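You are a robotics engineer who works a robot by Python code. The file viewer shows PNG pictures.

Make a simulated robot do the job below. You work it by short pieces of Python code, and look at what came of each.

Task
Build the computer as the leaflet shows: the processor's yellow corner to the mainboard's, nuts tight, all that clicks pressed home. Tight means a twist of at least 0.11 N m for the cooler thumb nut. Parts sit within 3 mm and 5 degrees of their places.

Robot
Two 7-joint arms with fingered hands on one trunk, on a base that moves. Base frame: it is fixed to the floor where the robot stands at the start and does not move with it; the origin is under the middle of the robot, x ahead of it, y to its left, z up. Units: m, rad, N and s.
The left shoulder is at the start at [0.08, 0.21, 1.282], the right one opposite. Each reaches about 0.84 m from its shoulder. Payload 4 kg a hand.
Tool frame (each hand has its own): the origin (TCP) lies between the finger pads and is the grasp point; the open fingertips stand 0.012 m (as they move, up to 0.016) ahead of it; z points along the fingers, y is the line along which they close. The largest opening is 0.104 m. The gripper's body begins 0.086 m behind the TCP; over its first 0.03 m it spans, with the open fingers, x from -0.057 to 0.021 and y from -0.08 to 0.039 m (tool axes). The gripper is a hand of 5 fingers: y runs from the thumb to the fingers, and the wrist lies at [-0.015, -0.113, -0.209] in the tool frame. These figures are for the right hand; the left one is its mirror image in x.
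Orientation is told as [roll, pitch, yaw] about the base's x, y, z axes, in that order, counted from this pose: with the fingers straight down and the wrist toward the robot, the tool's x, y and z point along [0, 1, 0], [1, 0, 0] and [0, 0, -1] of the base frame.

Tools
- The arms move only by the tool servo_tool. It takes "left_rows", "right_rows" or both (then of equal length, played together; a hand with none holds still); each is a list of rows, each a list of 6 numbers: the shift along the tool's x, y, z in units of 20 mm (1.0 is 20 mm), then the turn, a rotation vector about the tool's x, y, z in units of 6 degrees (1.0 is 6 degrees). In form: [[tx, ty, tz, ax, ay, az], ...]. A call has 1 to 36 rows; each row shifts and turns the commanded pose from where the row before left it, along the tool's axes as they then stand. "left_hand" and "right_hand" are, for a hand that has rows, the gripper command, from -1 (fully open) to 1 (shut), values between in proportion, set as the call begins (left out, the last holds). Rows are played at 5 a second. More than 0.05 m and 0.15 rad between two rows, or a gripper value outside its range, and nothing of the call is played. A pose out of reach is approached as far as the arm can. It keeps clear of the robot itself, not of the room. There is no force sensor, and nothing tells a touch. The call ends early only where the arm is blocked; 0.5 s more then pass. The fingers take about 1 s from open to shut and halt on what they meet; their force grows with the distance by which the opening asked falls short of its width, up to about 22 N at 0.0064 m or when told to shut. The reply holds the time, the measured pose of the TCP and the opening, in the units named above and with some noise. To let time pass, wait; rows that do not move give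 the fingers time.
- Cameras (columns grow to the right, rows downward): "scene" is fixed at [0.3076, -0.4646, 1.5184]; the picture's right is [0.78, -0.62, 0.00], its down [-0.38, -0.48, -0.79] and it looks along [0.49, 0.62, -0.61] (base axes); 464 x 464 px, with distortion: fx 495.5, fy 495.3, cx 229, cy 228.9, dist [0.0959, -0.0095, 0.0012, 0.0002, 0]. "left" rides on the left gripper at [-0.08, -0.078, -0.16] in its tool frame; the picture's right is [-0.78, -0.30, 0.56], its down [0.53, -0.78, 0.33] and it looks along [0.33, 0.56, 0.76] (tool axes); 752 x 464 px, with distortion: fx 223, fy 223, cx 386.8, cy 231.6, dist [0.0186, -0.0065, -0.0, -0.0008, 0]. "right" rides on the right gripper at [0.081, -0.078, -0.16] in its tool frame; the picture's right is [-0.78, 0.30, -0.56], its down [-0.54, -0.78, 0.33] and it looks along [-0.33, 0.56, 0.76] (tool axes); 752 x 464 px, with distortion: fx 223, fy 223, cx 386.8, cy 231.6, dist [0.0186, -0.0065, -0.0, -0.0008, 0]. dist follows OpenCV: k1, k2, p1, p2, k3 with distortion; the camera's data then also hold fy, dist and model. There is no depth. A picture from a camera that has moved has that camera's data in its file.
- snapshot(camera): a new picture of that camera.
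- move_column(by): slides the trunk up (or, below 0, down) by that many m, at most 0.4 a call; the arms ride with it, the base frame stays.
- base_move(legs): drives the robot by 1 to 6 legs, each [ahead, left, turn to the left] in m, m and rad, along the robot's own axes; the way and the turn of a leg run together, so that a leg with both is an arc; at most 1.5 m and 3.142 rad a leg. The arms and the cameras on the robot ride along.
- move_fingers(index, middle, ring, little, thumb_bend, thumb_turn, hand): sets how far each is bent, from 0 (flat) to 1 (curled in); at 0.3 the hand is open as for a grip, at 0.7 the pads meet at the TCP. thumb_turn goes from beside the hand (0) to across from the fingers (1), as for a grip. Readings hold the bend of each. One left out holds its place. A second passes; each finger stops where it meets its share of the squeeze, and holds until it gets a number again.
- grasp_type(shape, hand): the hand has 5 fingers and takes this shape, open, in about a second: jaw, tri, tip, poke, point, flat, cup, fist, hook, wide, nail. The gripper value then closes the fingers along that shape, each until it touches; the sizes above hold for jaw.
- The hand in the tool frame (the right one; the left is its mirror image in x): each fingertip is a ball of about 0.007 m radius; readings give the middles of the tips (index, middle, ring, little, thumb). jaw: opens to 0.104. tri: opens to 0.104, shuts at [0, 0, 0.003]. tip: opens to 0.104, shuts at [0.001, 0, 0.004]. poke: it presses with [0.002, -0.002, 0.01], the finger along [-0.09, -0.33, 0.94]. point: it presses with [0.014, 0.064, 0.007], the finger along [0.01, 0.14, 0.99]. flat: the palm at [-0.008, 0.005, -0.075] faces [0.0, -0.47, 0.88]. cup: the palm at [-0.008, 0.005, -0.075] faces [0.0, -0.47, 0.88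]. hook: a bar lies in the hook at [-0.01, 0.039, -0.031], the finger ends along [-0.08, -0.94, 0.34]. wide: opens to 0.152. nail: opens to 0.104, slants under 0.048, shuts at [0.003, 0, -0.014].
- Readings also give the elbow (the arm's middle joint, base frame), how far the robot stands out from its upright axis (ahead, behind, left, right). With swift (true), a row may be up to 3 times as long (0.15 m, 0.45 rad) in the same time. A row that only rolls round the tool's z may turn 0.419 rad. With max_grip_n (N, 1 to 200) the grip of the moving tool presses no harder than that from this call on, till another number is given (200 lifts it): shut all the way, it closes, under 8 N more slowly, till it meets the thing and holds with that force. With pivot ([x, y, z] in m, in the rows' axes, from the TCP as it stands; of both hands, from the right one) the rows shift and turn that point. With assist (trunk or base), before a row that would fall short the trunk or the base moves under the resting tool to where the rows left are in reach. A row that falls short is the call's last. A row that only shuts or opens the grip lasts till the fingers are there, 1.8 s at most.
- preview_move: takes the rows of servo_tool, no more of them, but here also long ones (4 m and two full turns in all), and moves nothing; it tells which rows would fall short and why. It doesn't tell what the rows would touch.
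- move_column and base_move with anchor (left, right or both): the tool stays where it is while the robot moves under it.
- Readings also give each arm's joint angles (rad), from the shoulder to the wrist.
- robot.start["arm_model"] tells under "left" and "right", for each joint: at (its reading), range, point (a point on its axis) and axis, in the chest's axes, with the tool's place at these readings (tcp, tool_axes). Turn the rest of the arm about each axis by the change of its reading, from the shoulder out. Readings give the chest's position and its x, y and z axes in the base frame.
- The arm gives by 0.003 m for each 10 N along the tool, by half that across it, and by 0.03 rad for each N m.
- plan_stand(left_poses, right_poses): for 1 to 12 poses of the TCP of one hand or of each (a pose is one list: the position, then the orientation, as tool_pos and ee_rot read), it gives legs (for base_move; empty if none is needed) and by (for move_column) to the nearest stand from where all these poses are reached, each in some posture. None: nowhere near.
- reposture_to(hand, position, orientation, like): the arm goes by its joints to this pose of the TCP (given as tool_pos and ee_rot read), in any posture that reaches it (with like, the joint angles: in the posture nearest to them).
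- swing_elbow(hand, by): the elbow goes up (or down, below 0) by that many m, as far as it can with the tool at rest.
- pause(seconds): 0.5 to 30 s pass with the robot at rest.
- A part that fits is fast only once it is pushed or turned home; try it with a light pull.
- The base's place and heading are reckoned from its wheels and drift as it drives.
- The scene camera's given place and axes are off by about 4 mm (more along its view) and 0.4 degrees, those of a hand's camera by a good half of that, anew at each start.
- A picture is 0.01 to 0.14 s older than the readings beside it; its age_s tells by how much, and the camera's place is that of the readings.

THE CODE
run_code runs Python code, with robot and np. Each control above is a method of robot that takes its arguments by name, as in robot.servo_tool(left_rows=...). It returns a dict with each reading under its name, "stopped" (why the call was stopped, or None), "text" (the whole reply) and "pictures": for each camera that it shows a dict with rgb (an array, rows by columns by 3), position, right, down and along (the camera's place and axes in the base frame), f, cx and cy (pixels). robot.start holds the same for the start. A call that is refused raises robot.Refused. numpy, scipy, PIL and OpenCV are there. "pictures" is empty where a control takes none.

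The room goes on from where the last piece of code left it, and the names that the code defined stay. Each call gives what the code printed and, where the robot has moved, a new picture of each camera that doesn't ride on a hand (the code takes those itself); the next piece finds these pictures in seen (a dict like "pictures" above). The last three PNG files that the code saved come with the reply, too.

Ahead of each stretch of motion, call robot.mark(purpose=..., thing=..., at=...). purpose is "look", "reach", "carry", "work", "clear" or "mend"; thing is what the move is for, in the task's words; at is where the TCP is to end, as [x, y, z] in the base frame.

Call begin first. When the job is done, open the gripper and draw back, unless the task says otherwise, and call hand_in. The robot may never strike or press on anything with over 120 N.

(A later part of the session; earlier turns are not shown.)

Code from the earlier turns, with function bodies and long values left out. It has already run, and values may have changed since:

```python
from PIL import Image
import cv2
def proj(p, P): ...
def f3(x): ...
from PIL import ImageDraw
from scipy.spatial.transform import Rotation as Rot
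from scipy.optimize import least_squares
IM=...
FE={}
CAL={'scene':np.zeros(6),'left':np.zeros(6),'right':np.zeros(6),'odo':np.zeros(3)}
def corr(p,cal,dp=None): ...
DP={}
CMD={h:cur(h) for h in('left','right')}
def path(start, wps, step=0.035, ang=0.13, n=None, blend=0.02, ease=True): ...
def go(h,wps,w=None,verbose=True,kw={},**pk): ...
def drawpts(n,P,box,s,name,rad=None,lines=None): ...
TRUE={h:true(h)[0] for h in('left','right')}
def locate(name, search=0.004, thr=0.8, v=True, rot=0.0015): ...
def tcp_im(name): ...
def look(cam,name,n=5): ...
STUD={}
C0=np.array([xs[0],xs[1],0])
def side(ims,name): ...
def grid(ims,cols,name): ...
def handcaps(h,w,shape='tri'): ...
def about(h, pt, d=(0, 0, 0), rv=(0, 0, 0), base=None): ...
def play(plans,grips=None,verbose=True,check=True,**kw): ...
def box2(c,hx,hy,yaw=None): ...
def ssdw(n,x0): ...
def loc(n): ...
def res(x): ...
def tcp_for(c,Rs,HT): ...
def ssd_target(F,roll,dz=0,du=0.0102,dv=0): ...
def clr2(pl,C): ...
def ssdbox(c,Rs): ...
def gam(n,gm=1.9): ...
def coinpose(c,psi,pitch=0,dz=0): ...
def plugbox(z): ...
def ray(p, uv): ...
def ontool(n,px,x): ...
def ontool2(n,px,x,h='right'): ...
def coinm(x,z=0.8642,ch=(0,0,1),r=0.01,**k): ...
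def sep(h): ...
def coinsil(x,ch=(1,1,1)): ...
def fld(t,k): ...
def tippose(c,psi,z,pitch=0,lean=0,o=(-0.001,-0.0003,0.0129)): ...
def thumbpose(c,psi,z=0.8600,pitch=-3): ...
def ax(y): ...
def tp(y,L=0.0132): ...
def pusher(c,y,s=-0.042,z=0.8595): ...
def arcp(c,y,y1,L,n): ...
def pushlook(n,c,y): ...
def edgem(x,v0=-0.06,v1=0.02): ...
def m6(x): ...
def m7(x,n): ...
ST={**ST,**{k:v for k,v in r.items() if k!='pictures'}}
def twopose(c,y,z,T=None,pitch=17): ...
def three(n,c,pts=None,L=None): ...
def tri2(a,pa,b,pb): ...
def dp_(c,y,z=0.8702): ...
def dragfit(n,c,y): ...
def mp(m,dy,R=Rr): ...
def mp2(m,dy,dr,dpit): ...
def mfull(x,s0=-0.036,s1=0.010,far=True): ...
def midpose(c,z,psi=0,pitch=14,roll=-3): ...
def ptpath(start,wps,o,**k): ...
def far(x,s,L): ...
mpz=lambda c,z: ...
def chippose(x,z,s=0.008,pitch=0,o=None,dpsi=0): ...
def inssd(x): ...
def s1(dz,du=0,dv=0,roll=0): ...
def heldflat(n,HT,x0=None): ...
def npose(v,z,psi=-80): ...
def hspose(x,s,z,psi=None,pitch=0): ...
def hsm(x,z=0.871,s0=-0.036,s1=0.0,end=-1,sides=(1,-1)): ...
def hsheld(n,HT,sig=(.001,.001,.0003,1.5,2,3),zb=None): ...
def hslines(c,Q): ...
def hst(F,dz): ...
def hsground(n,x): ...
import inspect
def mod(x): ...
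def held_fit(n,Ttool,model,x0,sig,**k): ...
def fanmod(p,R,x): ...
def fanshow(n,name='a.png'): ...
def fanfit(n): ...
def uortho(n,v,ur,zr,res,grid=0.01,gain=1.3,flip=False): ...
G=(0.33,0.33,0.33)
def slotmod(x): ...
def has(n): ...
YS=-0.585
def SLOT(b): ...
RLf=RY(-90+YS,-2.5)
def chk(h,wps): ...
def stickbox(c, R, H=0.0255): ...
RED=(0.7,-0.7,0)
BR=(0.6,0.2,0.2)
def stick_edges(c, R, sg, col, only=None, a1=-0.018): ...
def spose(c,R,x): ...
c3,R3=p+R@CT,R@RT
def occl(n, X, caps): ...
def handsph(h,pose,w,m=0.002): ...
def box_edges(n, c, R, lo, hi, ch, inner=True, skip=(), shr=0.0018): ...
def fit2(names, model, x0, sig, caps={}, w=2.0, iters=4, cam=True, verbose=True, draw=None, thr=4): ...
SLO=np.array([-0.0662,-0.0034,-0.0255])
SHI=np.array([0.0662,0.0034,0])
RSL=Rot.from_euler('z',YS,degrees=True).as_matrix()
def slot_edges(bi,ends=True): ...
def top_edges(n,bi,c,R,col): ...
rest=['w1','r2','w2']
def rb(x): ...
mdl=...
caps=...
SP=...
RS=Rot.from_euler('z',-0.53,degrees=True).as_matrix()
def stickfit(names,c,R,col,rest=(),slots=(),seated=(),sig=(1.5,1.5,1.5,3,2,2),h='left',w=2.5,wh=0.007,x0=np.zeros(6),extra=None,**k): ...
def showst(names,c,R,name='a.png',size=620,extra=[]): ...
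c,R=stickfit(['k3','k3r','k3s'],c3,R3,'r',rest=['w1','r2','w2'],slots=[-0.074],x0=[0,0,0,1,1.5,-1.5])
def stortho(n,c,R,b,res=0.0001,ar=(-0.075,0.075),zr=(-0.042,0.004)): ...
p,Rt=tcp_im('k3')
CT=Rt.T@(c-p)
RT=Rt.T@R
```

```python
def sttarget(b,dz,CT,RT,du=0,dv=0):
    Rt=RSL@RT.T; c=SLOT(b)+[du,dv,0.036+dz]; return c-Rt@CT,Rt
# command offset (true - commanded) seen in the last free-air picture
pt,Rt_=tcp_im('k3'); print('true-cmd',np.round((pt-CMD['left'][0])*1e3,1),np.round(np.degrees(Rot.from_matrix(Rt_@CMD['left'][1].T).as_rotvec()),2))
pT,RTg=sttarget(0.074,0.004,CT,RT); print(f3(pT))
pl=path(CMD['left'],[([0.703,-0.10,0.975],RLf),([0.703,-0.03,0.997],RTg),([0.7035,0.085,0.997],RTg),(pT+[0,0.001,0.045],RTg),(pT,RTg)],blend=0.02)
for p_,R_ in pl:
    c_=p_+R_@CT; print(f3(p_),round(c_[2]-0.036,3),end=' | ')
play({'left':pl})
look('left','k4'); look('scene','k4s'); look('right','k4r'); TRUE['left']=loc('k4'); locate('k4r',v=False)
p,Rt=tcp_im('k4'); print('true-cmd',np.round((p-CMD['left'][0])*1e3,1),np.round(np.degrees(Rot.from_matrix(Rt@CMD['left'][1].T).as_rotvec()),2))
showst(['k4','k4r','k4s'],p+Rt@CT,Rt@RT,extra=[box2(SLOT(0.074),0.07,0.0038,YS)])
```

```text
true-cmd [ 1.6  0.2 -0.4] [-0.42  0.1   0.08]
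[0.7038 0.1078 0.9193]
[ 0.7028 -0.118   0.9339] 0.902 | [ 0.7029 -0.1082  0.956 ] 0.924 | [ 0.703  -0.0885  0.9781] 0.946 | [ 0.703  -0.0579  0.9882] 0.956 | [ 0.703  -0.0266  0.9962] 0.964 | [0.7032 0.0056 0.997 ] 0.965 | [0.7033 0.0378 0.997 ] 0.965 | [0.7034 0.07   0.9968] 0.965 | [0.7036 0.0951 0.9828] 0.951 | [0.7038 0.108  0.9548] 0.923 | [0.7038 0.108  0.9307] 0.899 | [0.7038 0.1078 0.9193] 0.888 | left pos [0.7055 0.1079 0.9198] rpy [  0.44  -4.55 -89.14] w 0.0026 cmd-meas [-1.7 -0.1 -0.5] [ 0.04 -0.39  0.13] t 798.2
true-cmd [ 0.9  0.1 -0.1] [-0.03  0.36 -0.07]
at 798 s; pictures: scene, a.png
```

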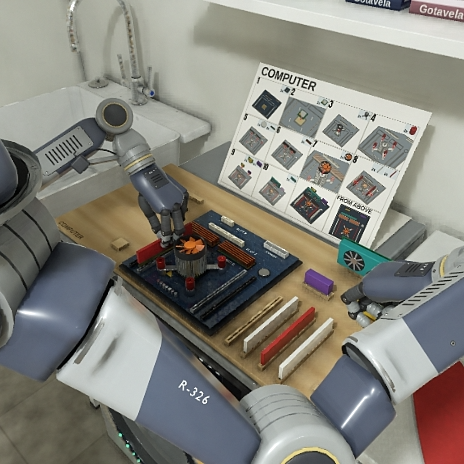

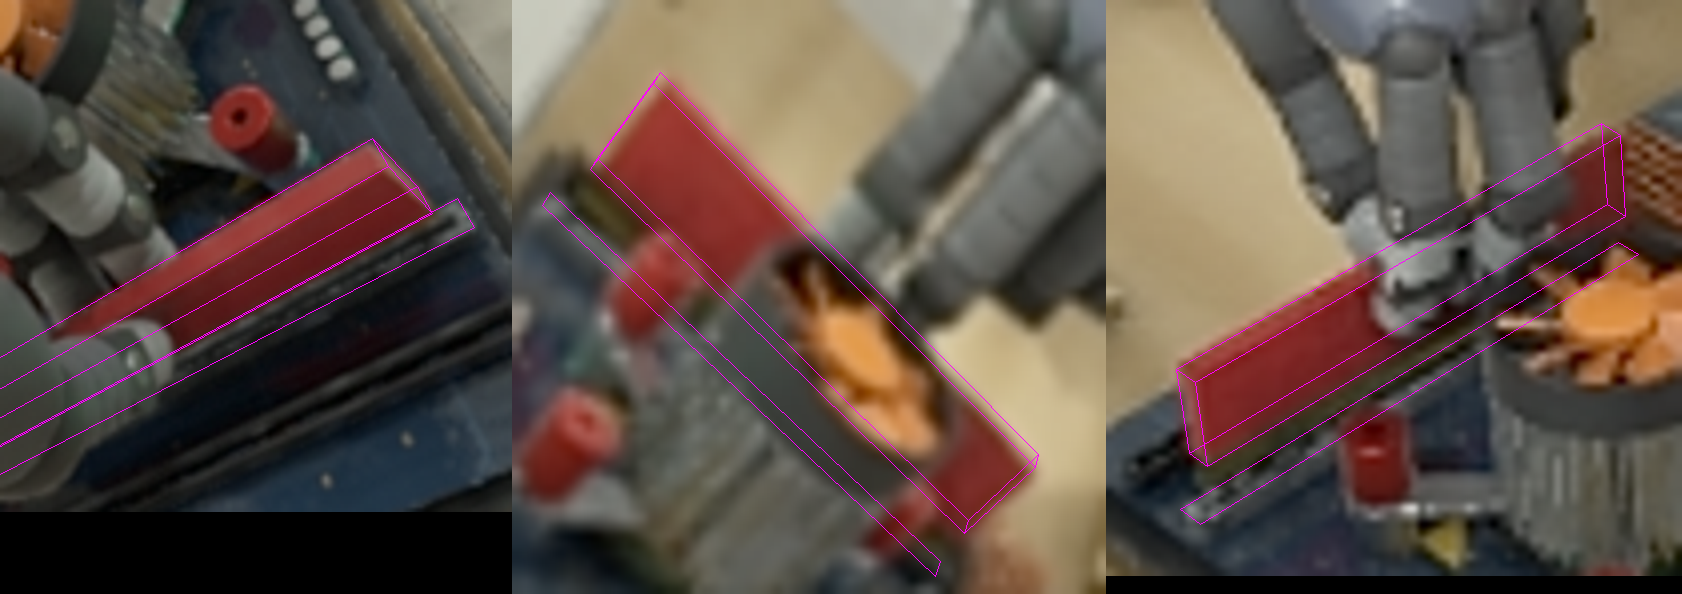

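```python
def boxhit(o,X,c,R,lo,hi):
    a=(o-c)@R; D=(X-c)@R-a
    with np.errstate(divide='ignore',invalid='ignore'):
        t0=(lo-a)/D; t1=(hi-a)/D
    tn=np.minimum(t0,t1).max(1); tf=np.maximum(t0,t1).min(1); return (tn<tf)&(tn<0.995)&(tf>0)
src=inspect.getsource(fit2).replace("hid=occl(n,Xs,caps.get(n));","hid=occl(n,Xs,caps.get(n))\n                for bj,lo_,hi_ in model.get('solids',[]):\n                    if bj!=bi: hid=hid|boxhit(p['position'],Xs,*Bd[bj],lo_,hi_)\n                pass;")
exec(src); FIT2SRC=src
def stickfit(names,c,R,col,rest=(),slots=(),seated=(),sig=(1.5,1.5,1.5,3,2,2),h='left',w=2.5,wh=0.007,x0=np.zeros(6),**k):
    st=[(SP[q],RS,q[0]) for q in rest]+list(seated)
    def bodies(x): return [spose(c,R,x)]+[(a,b) for a,b,_ in st]+[(SLOT(b),RSL) for b in slots]
    def edges(n,B):
        E=[(0,)+e[1:] for e in box_edges(n,*B[0],SLO,SHI,RED if col=='r' else (0,0.3,0.7))]
        for i,s in enumerate(st): E+=top_edges(n,1+i,*B[1+i],s[2])
        if IM[n]['cam']!='scene' and np.linalg.norm(IM[n]['position']-c)<0.3:
            for i in range(len(slots)): E+=slot_edges(1+len(st)+i)
        return E
    m=0.0008; sol=[(i,SLO-m,SHI+m) for i in range(1+len(st))]+[(0,np.array([-0.067,-0.0014,-0.0365]),np.array([0.067,0.0014,0]))]
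    oh='right' if h=='left' else 'left'
    stat=[[*C0[:2],z,0.031] for z in(0.895,0.91,0.925)]+[[C0[0]+0.022*np.cos(a),C0[1]+0.022*np.sin(a),0.939,0.010] for a in np.arange(12)*np.pi/6]+[[*STUD[q][:2],z,0.0105] for q in STUD for z in(0.897,0.906)]
    caps={n:np.r_[handsph(h,IM[n]['tcp'][h],wh),handsph(oh,IM[n]['tcp'][oh],0.02,0.006),np.array(stat)] for n in names}
    x=fit2(names,{'bodies':bodies,'edges':edges,'solids':sol},np.array(x0,float),sig,caps=caps,w=w,**k); return spose(c,R,x)
def report(c,R,b):
    E=[(RSL.T@(c+R@np.array([a,0,-0.036])-SLOT(b)))*1e3-[a*1e3,0,0] for a in(-0.066,0.066)]
    print('tab near',np.round(E[0],2),'far',np.round(E[1],2),'rpy',np.round(Rot.from_matrix(RSL.T@R).as_euler('xyz',degrees=True),2)); return np.array(E)
p,Rt=tcp_im('k4'); report(p+Rt@CT,Rt@RT,0.074)
c,R=stickfit(['k4'],p+Rt@CT,Rt@RT,'r',slots=[0.074],sig=(.5,.5,.2,1,.15,.5),w=1.5); report(c,R,0.074)
c,R=stickfit(['k4','k4r','k4s'],p+Rt@CT,Rt@RT,'r',slots=[0.074],rest=['w1','r2','w2'],w=1.5); report(c,R,0.074)
p,Rt=tcp_im('k4'); report(p+Rt@CT,Rt@RT,0.074)
gam('k4',1.9); drawpts('_g',None,(390,220,500,310),14,'a.png',lines=[box2(SLOT(0.074),0.07,0.0038,YS),box2(SLOT(0.074),0.0668,0.00135,YS),c+np.array([[-0.066,0.0008,-0.026],[-0.066,0.0008,-0.036],[0.066,0.0008,-0.036]])@R.T]);
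```

```text
tab near [0.66 0.16 4.28] far [0.65 0.01 3.45] rpy [-0.03  0.36 -0.07]
fit [ 0.06 -0.04 -0.    0.38  0.   -0.2 ] sd [0.17 0.17 0.19 0.24 0.15 0.17] {'k4': (142, 0.1)}
tab near [0.72 0.6  4.28] far [ 0.72 -0.02  3.45] rpy [ 0.35  0.36 -0.27]
fit [ 0.63 -0.12 -0.34  0.07  1.07 -0.74] sd [0.17 0.14 0.17 0.24 0.19 0.15] {'k4': (379, 0.21), 'k4r': (234, 0.18), 'k4s': (283, 0.19)}
tab near [0.64 0.94 5.18] far [ 0.59 -0.92  1.89] rpy [ 0.03  1.43 -0.81]
tab near [0.78 0.11 3.9 ] far [ 0.77 -0.02  3.21] rpy [-0.04  0.3  -0.05]
at 798 s; pictures: a.png
```

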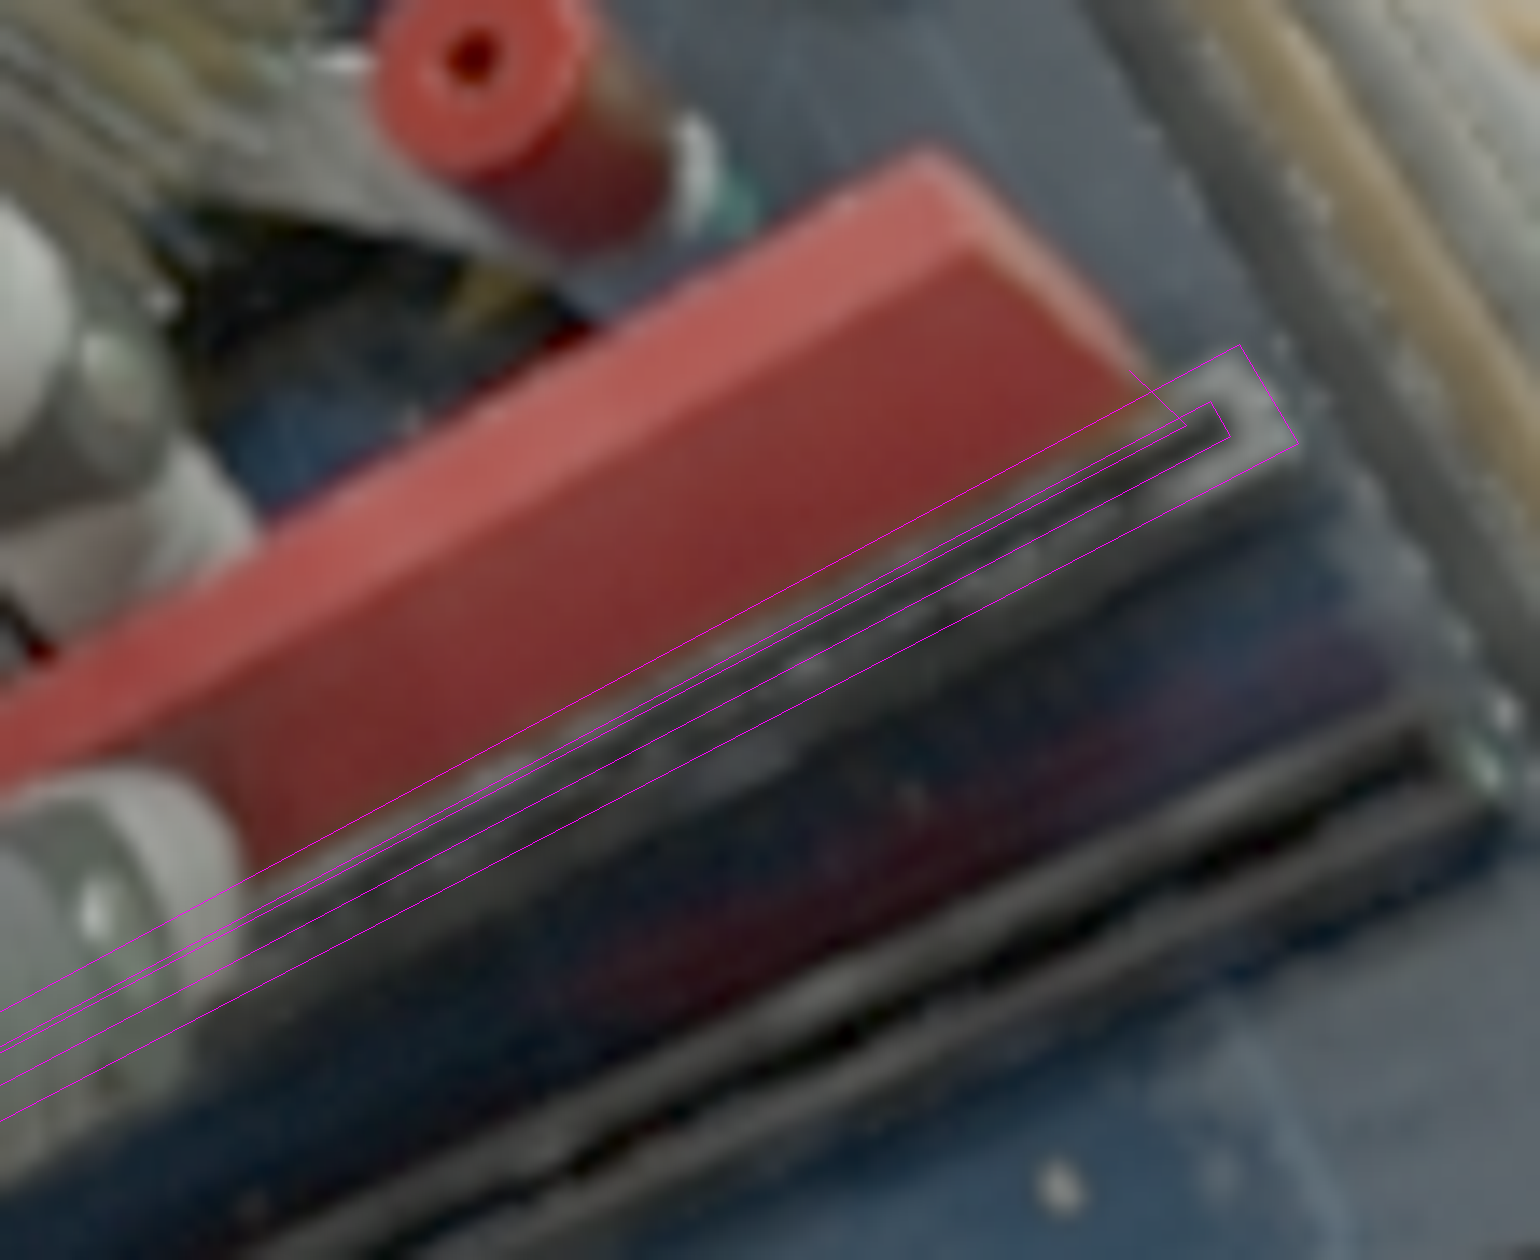

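```python
cA,RA=p+Rt@CT,Rt@RT
grid([stortho('k4r',cA,RA,-0.0034,zr=(-0.04,0.012)),stortho('k4s',cA,RA,-0.0034,zr=(-0.04,0.012))],1,'a.png')
p3,Rt3=tcp_im('k3')
grid([stortho('k3r',p3+Rt3@CT,Rt3@RT,-0.0034,zr=(-0.04,0.012)),stortho('k3s',p3+Rt3@CT,Rt3@RT,-0.0034,zr=(-0.04,0.012))],1,'b.png')
A=IM['k3']['rgb'][215:300,395:490]; B_=IM['k4']['rgb'][215:300,395:490]
ra=np.clip((A[...,0]-A[...,1])*3,0,255); rb_=np.clip((B_[...,0]-B_[...,1])*3,0,255)
Image.fromarray(np.stack([ra,rb_,rb_],2).astype(np.uint8)).resize((95*10,85*10),Image.BICUBIC).save('c.png')
```

```text
at 798 s; pictures: a.png, b.png, c.png
```

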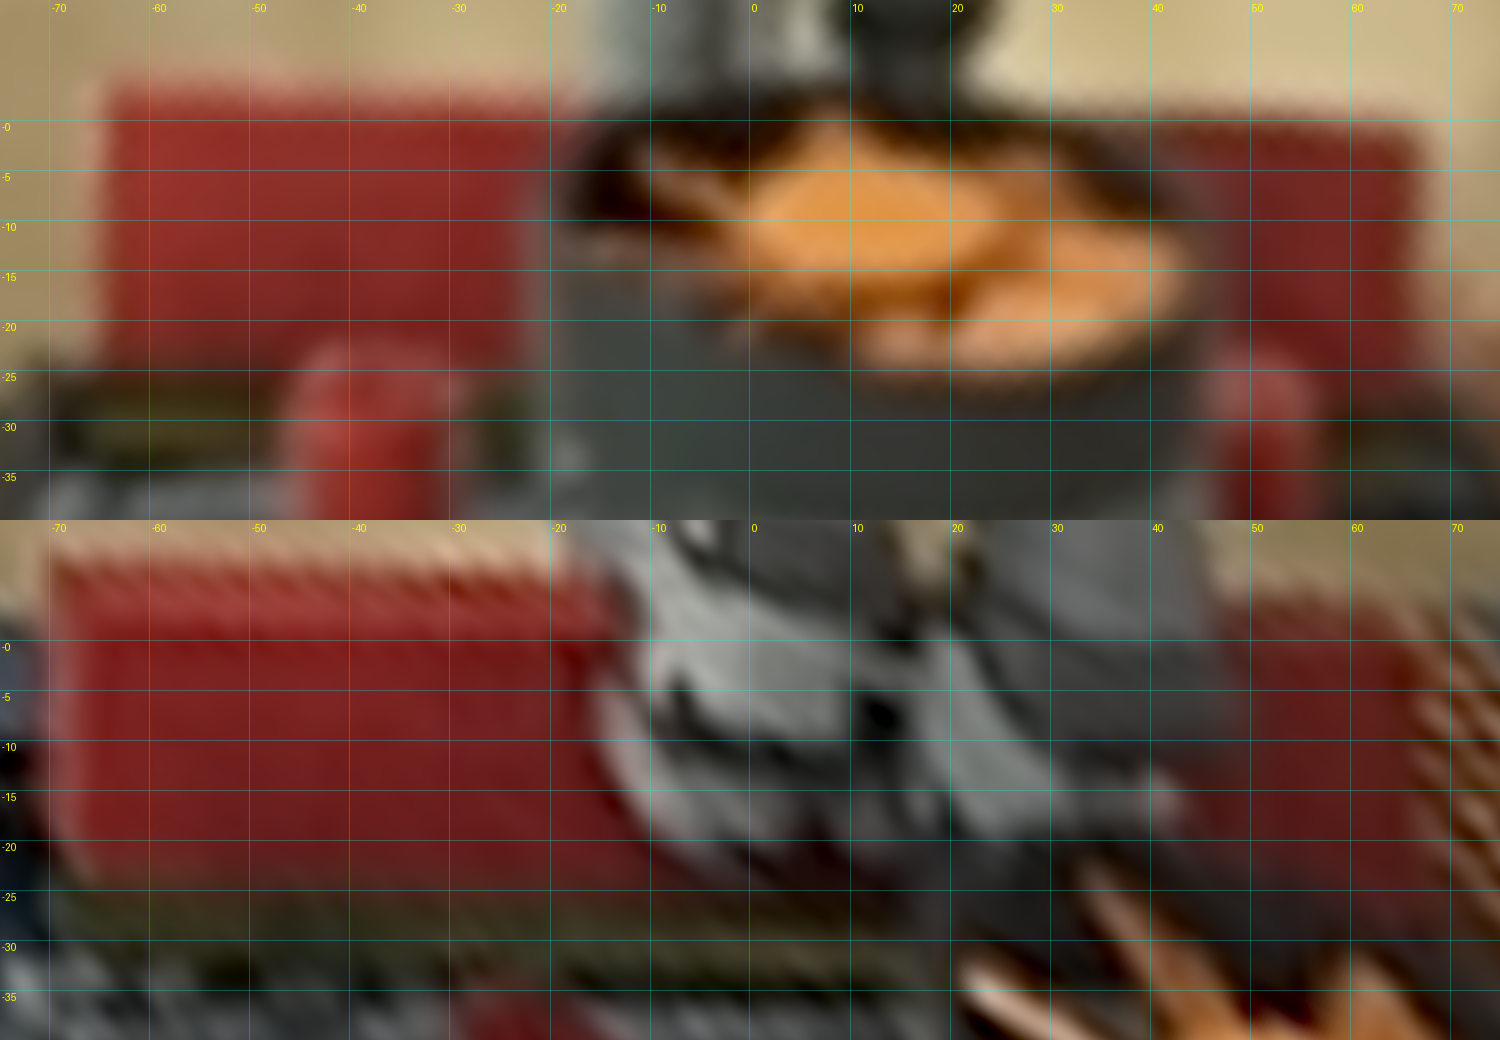

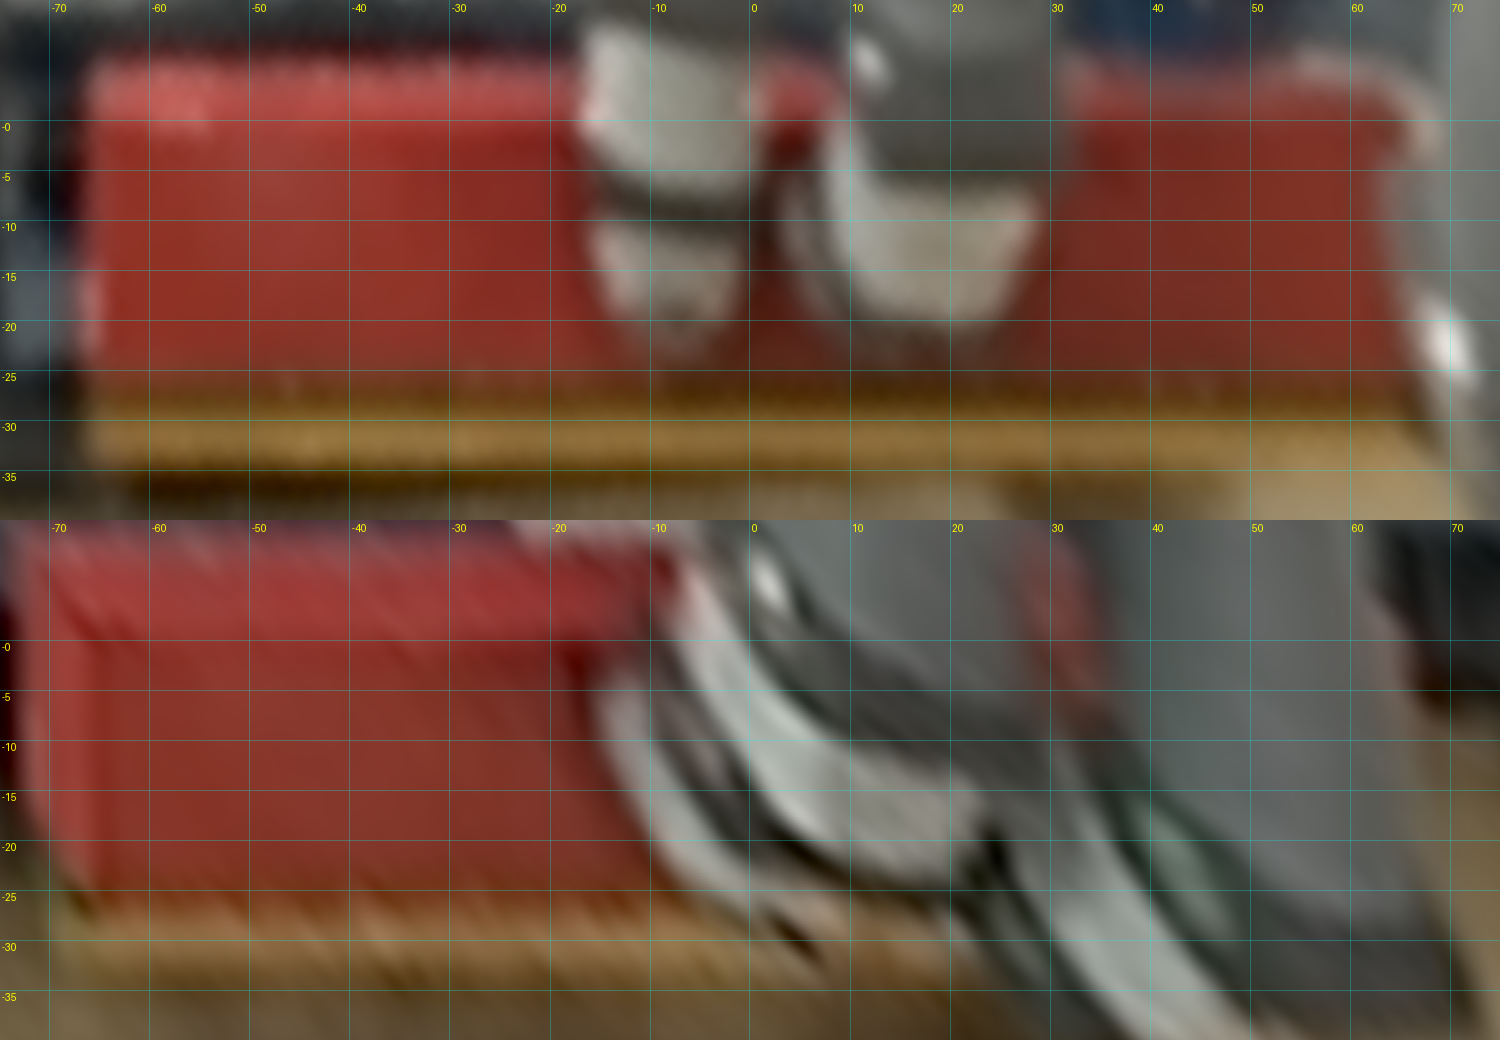

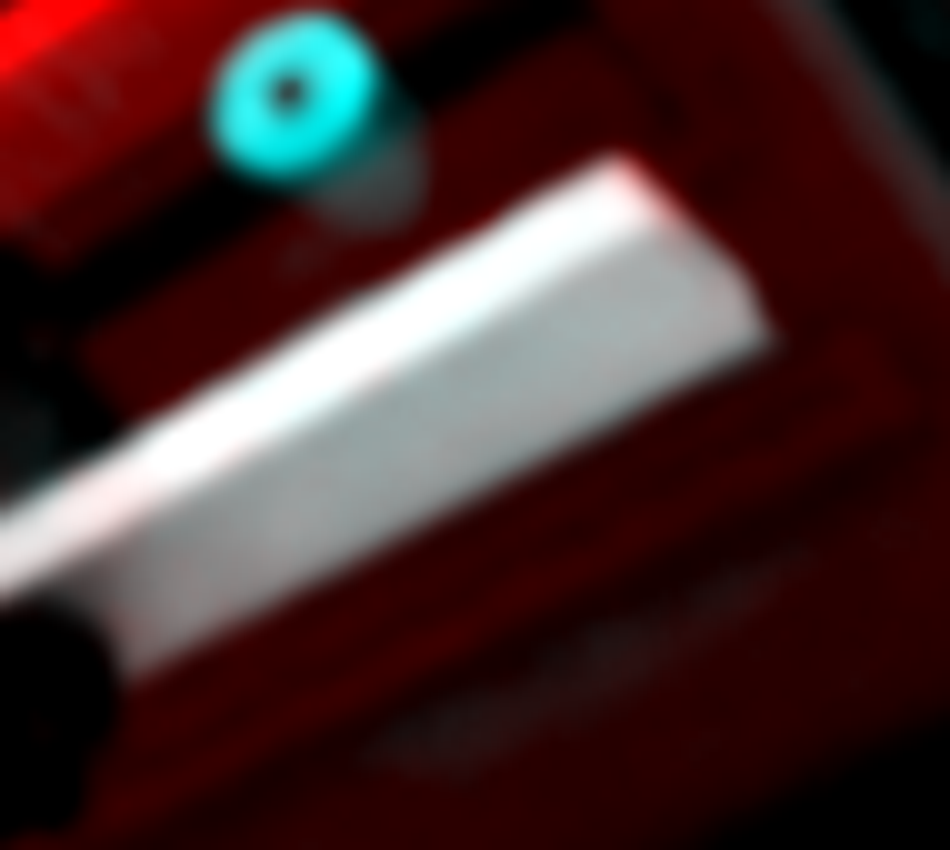

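```python
def align(h,c,R,b,dz,gain=0.85,du=0,dv=0):
    # command that brings the measured stick (c,R) over slot b, gold edge dz above its top
    rv=Rot.from_matrix(RSL@R.T).as_rotvec()*gain; Q=Rot.from_rotvec(rv).as_matrix()
    tb=c+R@[0,0,-0.036]; d=SLOT(b)+[du,dv,dz]-tb; d[:2]*=gain
    p,Rc_=CMD[h]; return (tb+Q@(p-tb)+d,Q@Rc_)
def measure(h,n,b,col,far=True,**k):
    global CT,RT
    oh='right' if h=='left' else 'left'
    look(h,n); TRUE[h]=loc(n); names=[n]
    if far:
        look('scene',n+'s'); look(oh,n+'o'); locate(n+'o',v=False); names+=[n+'o',n+'s']
    p,Rt=tcp_im(n); c,R=stickfit(names,p+Rt@CT,Rt@RT,col,h=h,slots=[q for q in(0.074,-0.074) if abs(q-b)<0.05 and q not in SEAT],rest=REST,seated=list(SEAT.values()),w=k.pop('w',1.8),**k)
    p,Rt=tcp_im(n); CT=Rt.T@(c-p); RT=Rt.T@R; TRUE[h]=(p,Rt); report(c,R,b); print('true-cmd',np.round((p-CMD[h][0])*1e3,1),'w',ST[h+'_gripper_width']); return c,R
SEAT={}; REST=['w1','r2','w2']
CT=Rt.T@(c-p); RT=Rt.T@R
go('left',[align('left',c,R,0.074,0.0018,0.95)],n=2)
c,R=measure('left','k5',0.074,'r')
grid([stortho('k5o',c,R,-0.0034,zr=(-0.04,0.012)),stortho('k5s',c,R,-0.0034,zr=(-0.04,0.012))],1,'a.png')
```

```text
left pos [0.7049 0.1075 0.9179] rpy [  2.02  -4.48 -88.42] w 0.003 cmd-meas [-2.5  0.3 -0.4] [-0.11 -0.17  0.06] t 799.0
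fit [ 0.13  0.07 -0.51 -0.94 -1.25  1.66] sd [0.16 0.13 0.17 0.23 0.19 0.14] {'k5': (375, 0.2), 'k5o': (231, 0.2), 'k5s': (282, 0.18)}
tab near [ 1.52 -2.17  0.8 ] far [1.43 1.65 3.93] rpy [-0.8  -1.36  1.66]
true-cmd [1.4 0.1 0.4] w 0.003
at 799 s; pictures: scene, a.png
```

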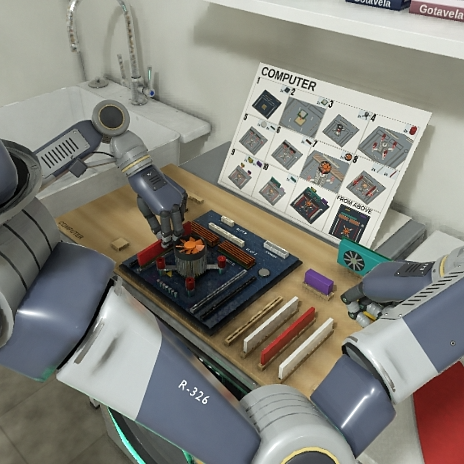

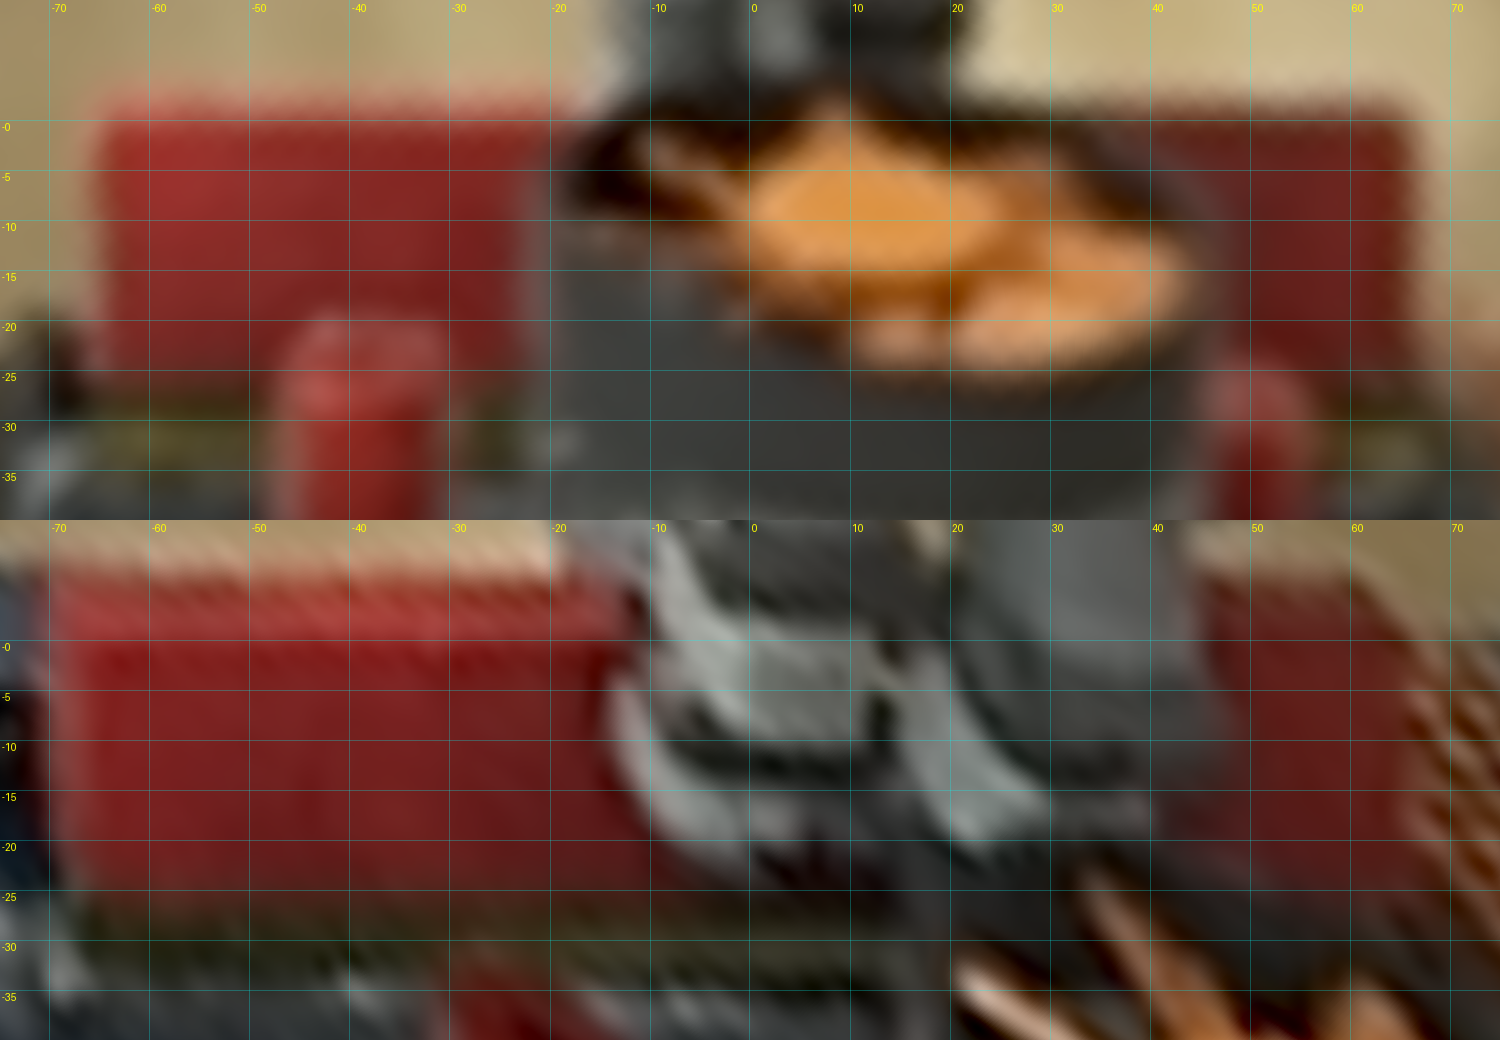

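```python
def align(h,c,R,b,dz,gain=0.85,du=0,dv=0,tilt=0):
    Rg=RSL@Rot.from_euler('y',tilt,degrees=True).as_matrix()
    rv=Rot.from_matrix(Rg@R.T).as_rotvec()*gain; Q=Rot.from_rotvec(rv).as_matrix()
    tb=c+R@[0,0,-0.036]; d=SLOT(b)+[du,dv,dz]-tb; d[:2]*=gain
    p,Rc_=CMD[h]; return (tb+Q@(p-tb)+d,Q@Rc_)
go('left',[align('left',c,R,0.074,0.0026,0.85,tilt=-1.3)],n=3)
c,R=measure('left','k6',0.074,'r')
def nearview(n,c,R,b,name='a.png',sg=1):
    w=proj(IM[n],c+R@[-0.04,0,-0.02])[0].astype(int); gam(n,1.9)
    return drawpts('_g',None,(w[0]-55,w[1]-45,w[0]+55,w[1]+45),10,name,lines=[box2(SLOT(b),0.07,0.0038,YS),c+np.array([[-0.066,sg*0.0008,-0.026],[-0.066,sg*0.0008,-0.036],[0.066,sg*0.0008,-0.036]])@R.T])
nearview('k6',c,R,0.074);
```

```text
left pos [0.7024 0.1074 0.9184] rpy [  1.97  -3.61 -89.75] w 0.002 cmd-meas [-1.2  0.3 -0.6] [-0.3  -0.18  0.  ] t 800.0
fit [-0.15  0.12 -0.03  0.13 -0.42 -1.11] sd [0.16 0.13 0.17 0.24 0.18 0.14] {'k6': (348, 0.2), 'k6o': (231, 0.2), 'k6s': (284, 0.17)}
tab near [-0.37  1.22  0.01] far [-0.44 -0.56  3.85] rpy [ 0.18 -1.67 -0.77]
true-cmd [ 0.8  0.1 -0.4] w 0.002
at 800 s; pictures: scene, a.png
```

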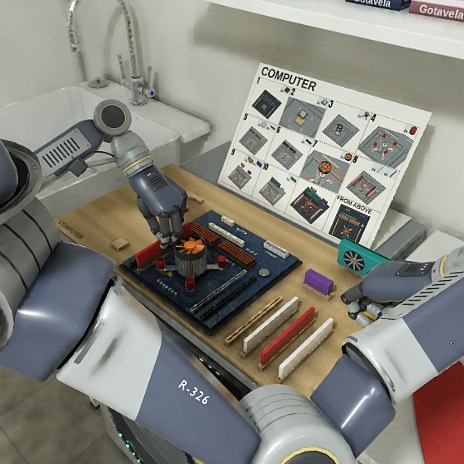

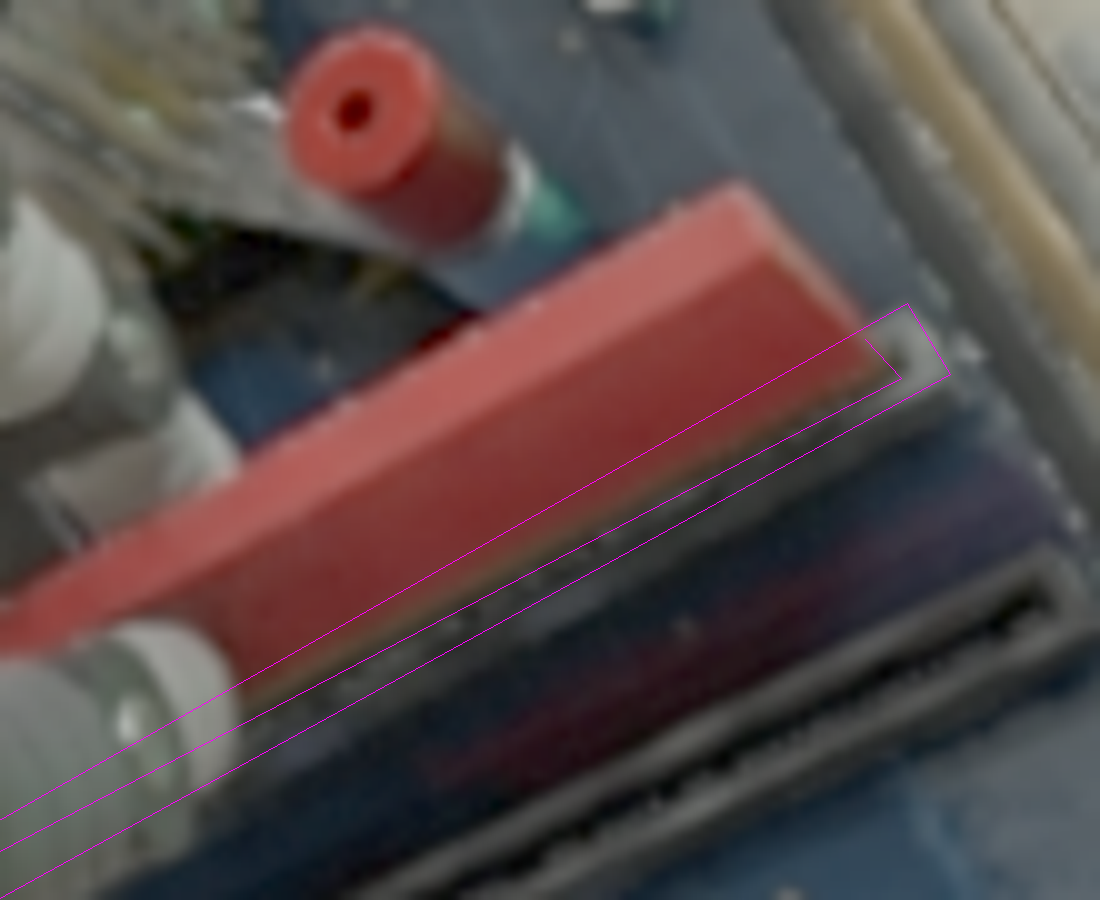

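```python
P1=about('left',(0,0,0),d=(0.0002,-0.0004,-0.0003),rv=(0,0,0.65))
P2=(P1[0]+[0,0,-0.0012],P1[1]); P3=(P1[0]+[0,0,-0.0027],P1[1])
play({'left':[P1,P2,P3]})
c,R=measure('left','k7',0.074,'r')
nearview('k7',c,R,0.074);
```

```text
left pos [0.7022 0.1082 0.9163] rpy [  2.34  -4.09 -89.11] w 0.002 cmd-meas [-0.8 -0.9 -1.5] [ 0.18  0.19 -0.02] t 801.1
fit [ 0.02 -0.39 -0.33  1.98  0.57 -0.42] sd [0.15 0.14 0.18 0.24 0.19 0.15] {'k7': (344, 0.2), 'k7o': (228, 0.16), 'k7s': (281, 0.2)}
tab near [-0.38  1.4  -1.59] far [-0.43 -0.    1.64] rpy [ 1.82 -1.4  -0.61]
true-cmd [0.8 0.2 0.9] w 0.002
at 801 s; pictures: scene, a.png
```

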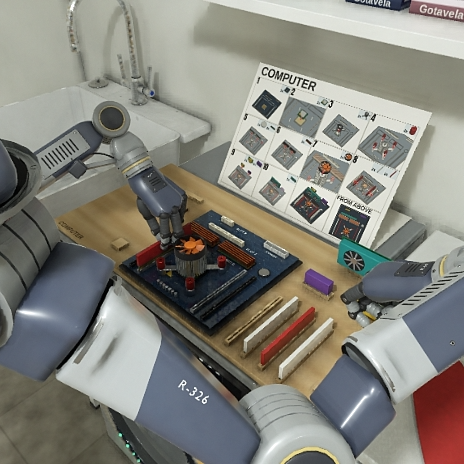

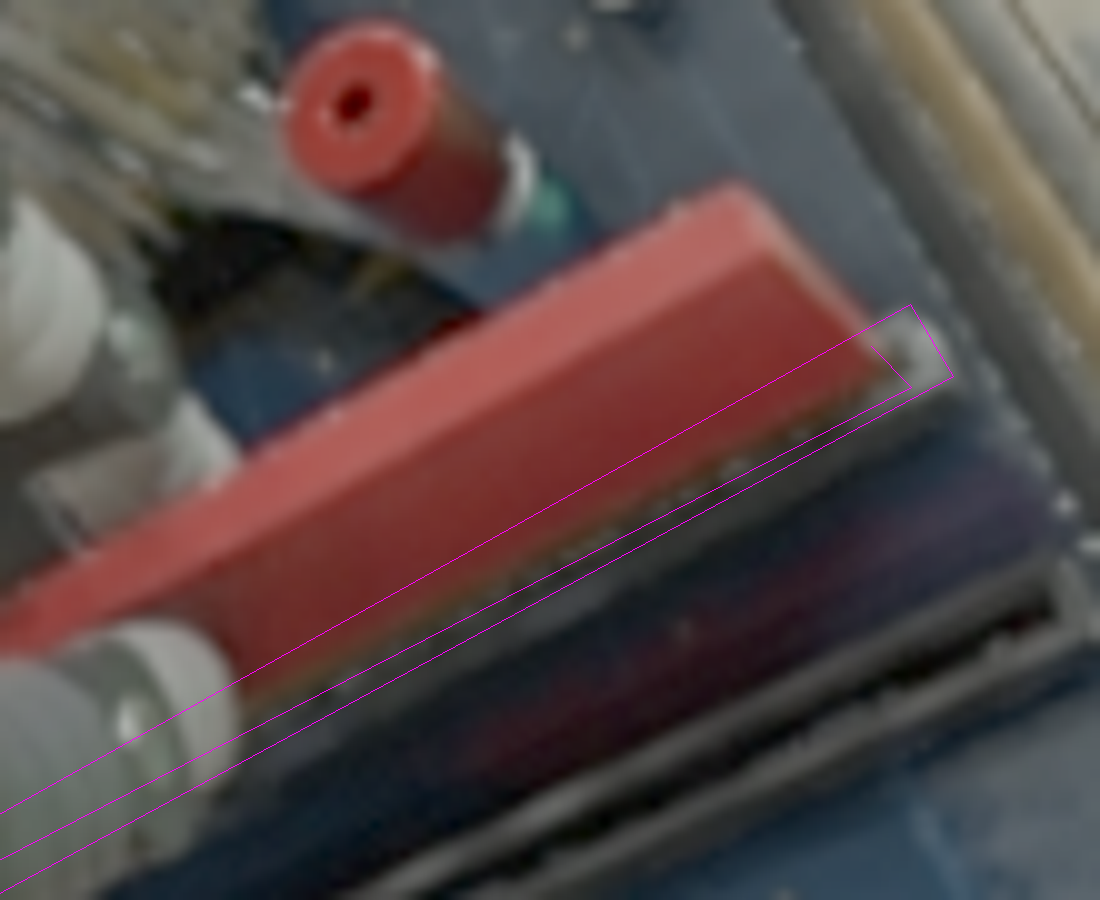

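```python
P1=about('left',(0,0,0),d=(0,0,-0.0015),rv=(0,0.3,0)); P2=about('left',(0,0,0),d=(0,0,-0.003),rv=(0,0.7,0)); P3=about('left',(0,0,0),d=(0,0,-0.0045),rv=(0,1.0,0))
play({'left':[P1,P2,P3]})
c,R=measure('left','k8',0.074,'r')
nearview('k8',c,R,0.074);
```

```text
left pos [0.7027 0.1078 0.9137] rpy [  1.39  -4.12 -88.83] w 0.002 cmd-meas [-1.3 -0.4 -3.4] [ 0.22  0.25 -0.24] t 802.1
fit [ 0.42  0.16  0.53 -0.76 -0.07  0.03] sd [0.16 0.14 0.19 0.24 0.21 0.15] {'k8': (340, 0.21), 'k8o': (227, 0.2), 'k8s': (282, 0.17)}
tab near [-0.19  1.22 -1.88] far [-0.2   0.3  -0.65] rpy [ 0.95 -0.53 -0.4 ]
true-cmd [1.2 0.5 3.4] w 0.002
at 802 s; pictures: scene, a.png
```

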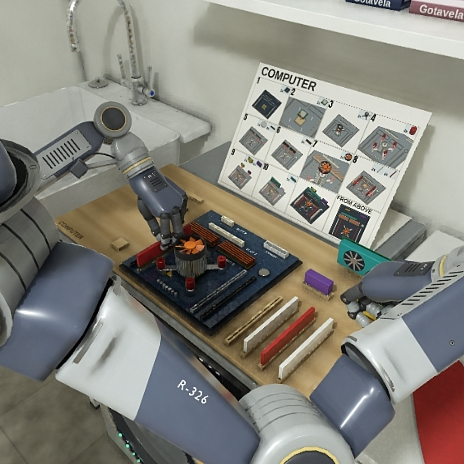

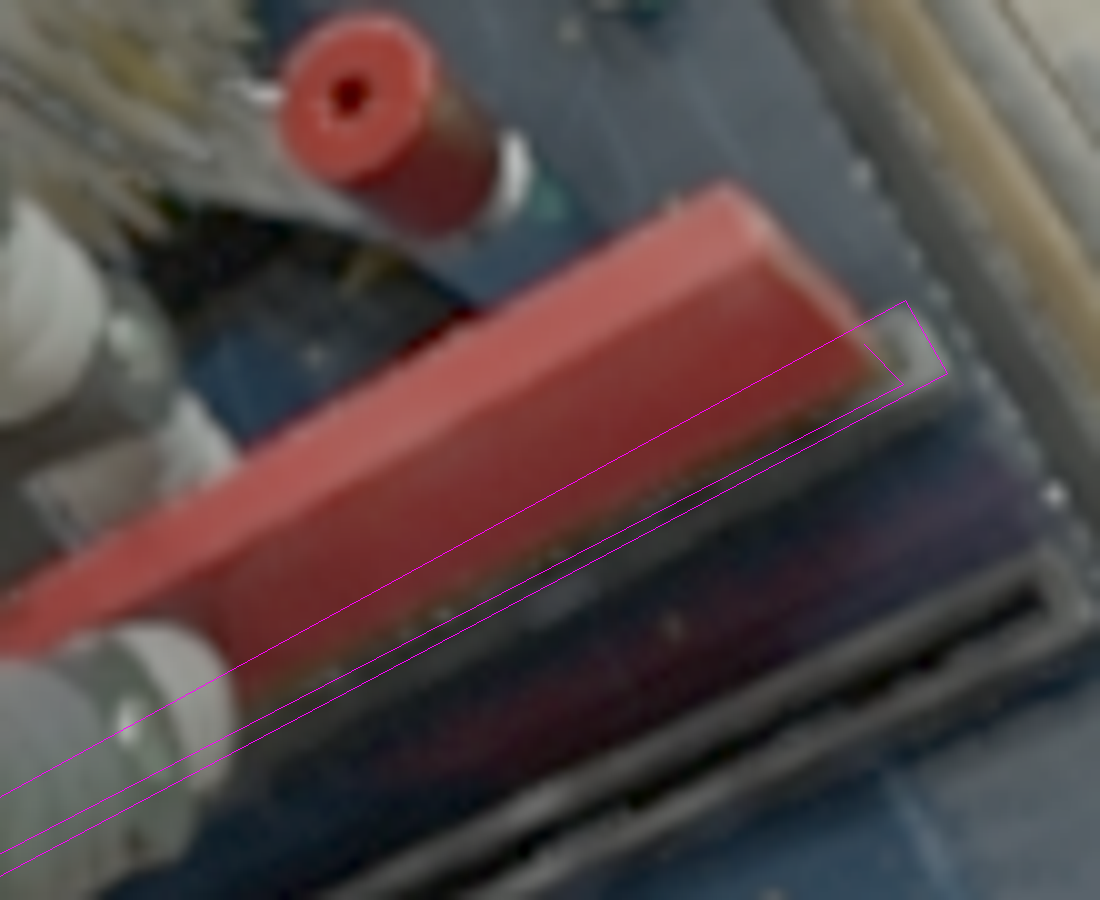

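```python
def dims(names,c0,R0,col='r',h='left'):
    global SLO,SHI
    keep=(SLO.copy(),SHI.copy()); out=[]
    for HHx in(0.0255,0.0265,0.0275):
        for ht in(0.0031,0.0034):
            SLO=np.array([-0.0662,-ht,-HHx]); SHI=np.array([0.0662,ht,0])
            c,R=stickfit(names,c0,R0,col,h=h,w=1.6,cam=False,verbose=False,iters=3)
            e=np.concatenate(list(fit2.per.values())); print(HHx,ht,len(e),round(float(np.mean(np.minimum(e**2,0.5))),4),end=' '); report(c,R,0.074)
    SLO,SHI=keep
dims(['k8','k8o','k8s'],c,R)
p3,Rt3=tcp_im('k3'); dims(['k3','k3r','k3s'],np.array([0.7047,-0.1217,0.9273]),Rot.from_euler('xyz',[1,1.2,-2.2],degrees=True).as_matrix())
```

```text
0.0255 0.0031 194 0.0947 tab near [-0.34  1.44 -1.99] far [-0.35  0.63 -0.94] rpy [ 1.15 -0.45 -0.35]
0.0255 0.0034 193 0.0648 tab near [-0.22  1.21 -1.9 ] far [-0.23  0.36 -0.55] rpy [ 0.95 -0.58 -0.37]
0.0265 0.0031 195 0.0934 tab near [-0.27  0.96 -1.75] far [-0.27  0.12 -0.63] rpy [ 0.29 -0.49 -0.36]
0.0265 0.0034 193 0.076 tab near [-0.14  0.64 -1.79] far [-0.15 -0.26 -0.21] rpy [-0.07 -0.68 -0.39]
0.0275 0.0031 193 0.107 tab near [-0.21  0.31 -1.76] far [-0.22 -0.29 -0.23] rpy [-0.65 -0.66 -0.26]
0.0275 0.0034 192 0.0935 tab near [-0.02  0.06 -1.83] far [-0.03 -0.81  0.05] rpy [-0.99 -0.81 -0.38]
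0.0255 0.0031 216 0.0681 tab near [   2.35 -227.31    8.83] far [   2.29 -230.61    6.49] rpy [ 1.8   1.02 -1.44]
0.0255 0.0034 216 0.0579 tab near [   2.43 -227.49    8.94] far [   2.37 -230.93    6.73] rpy [ 1.53  0.96 -1.5 ]
0.0265 0.0031 215 0.0718 tab near [   2.39 -227.68    9.29] far [   2.31 -231.23    6.56] rpy [ 0.87  1.19 -1.54]
0.0265 0.0034 217 0.0966 tab near [   2.45 -227.79    9.38] far [   2.38 -231.43    6.78] rpy [ 0.78  1.12 -1.58]
0.0275 0.0031 216 0.1239 tab near [   2.32 -228.18    9.44] far [   2.24 -231.79    6.55] rpy [-0.03  1.25 -1.57]
0.0275 0.0034 212 0.1512 tab near [   2.46 -228.51    9.35] far [   2.39 -232.14    6.71] rpy [-0.24  1.15 -1.58]
at 802 s; pictures: none, as the robot has not moved
```

```python
SLO=np.array([-0.0662,-0.0034,-0.026])
c0=SLOT(0.074)+[0,0,0.036]
def st2(n,b,gm=2.2,c0=c0,**k):
    gam(n,gm/1.3); return stortho('_g',c0,RSL,b,**k)
look('scene','k8s2',n=15); look('right','k8o2',n=15); DP['k8s2']=DP['k8s'];DP['k8o2']=DP['k8o']
for n in('k8s2','k8o2'): IM[n]=corr(IM[n],CAL,DP[n])
grid([st2('k8o2',-0.0036,zr=(-0.05,0.008)),st2('k8s2',-0.0036,zr=(-0.05,0.008))],1,'a.png')
grid([st2('k8',0.0036,zr=(-0.05,0.008),ar=(-0.075,0.005)),st2('k7',0.0036,zr=(-0.05,0.008),ar=(-0.075,0.005)),st2('k6',0.0036,zr=(-0.05,0.008),ar=(-0.075,0.005)),st2('k4',0.0036,zr=(-0.05,0.008),ar=(-0.075,0.005))],2,'b.png')
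```

```text
at 802 s; pictures: a.png, b.png
```

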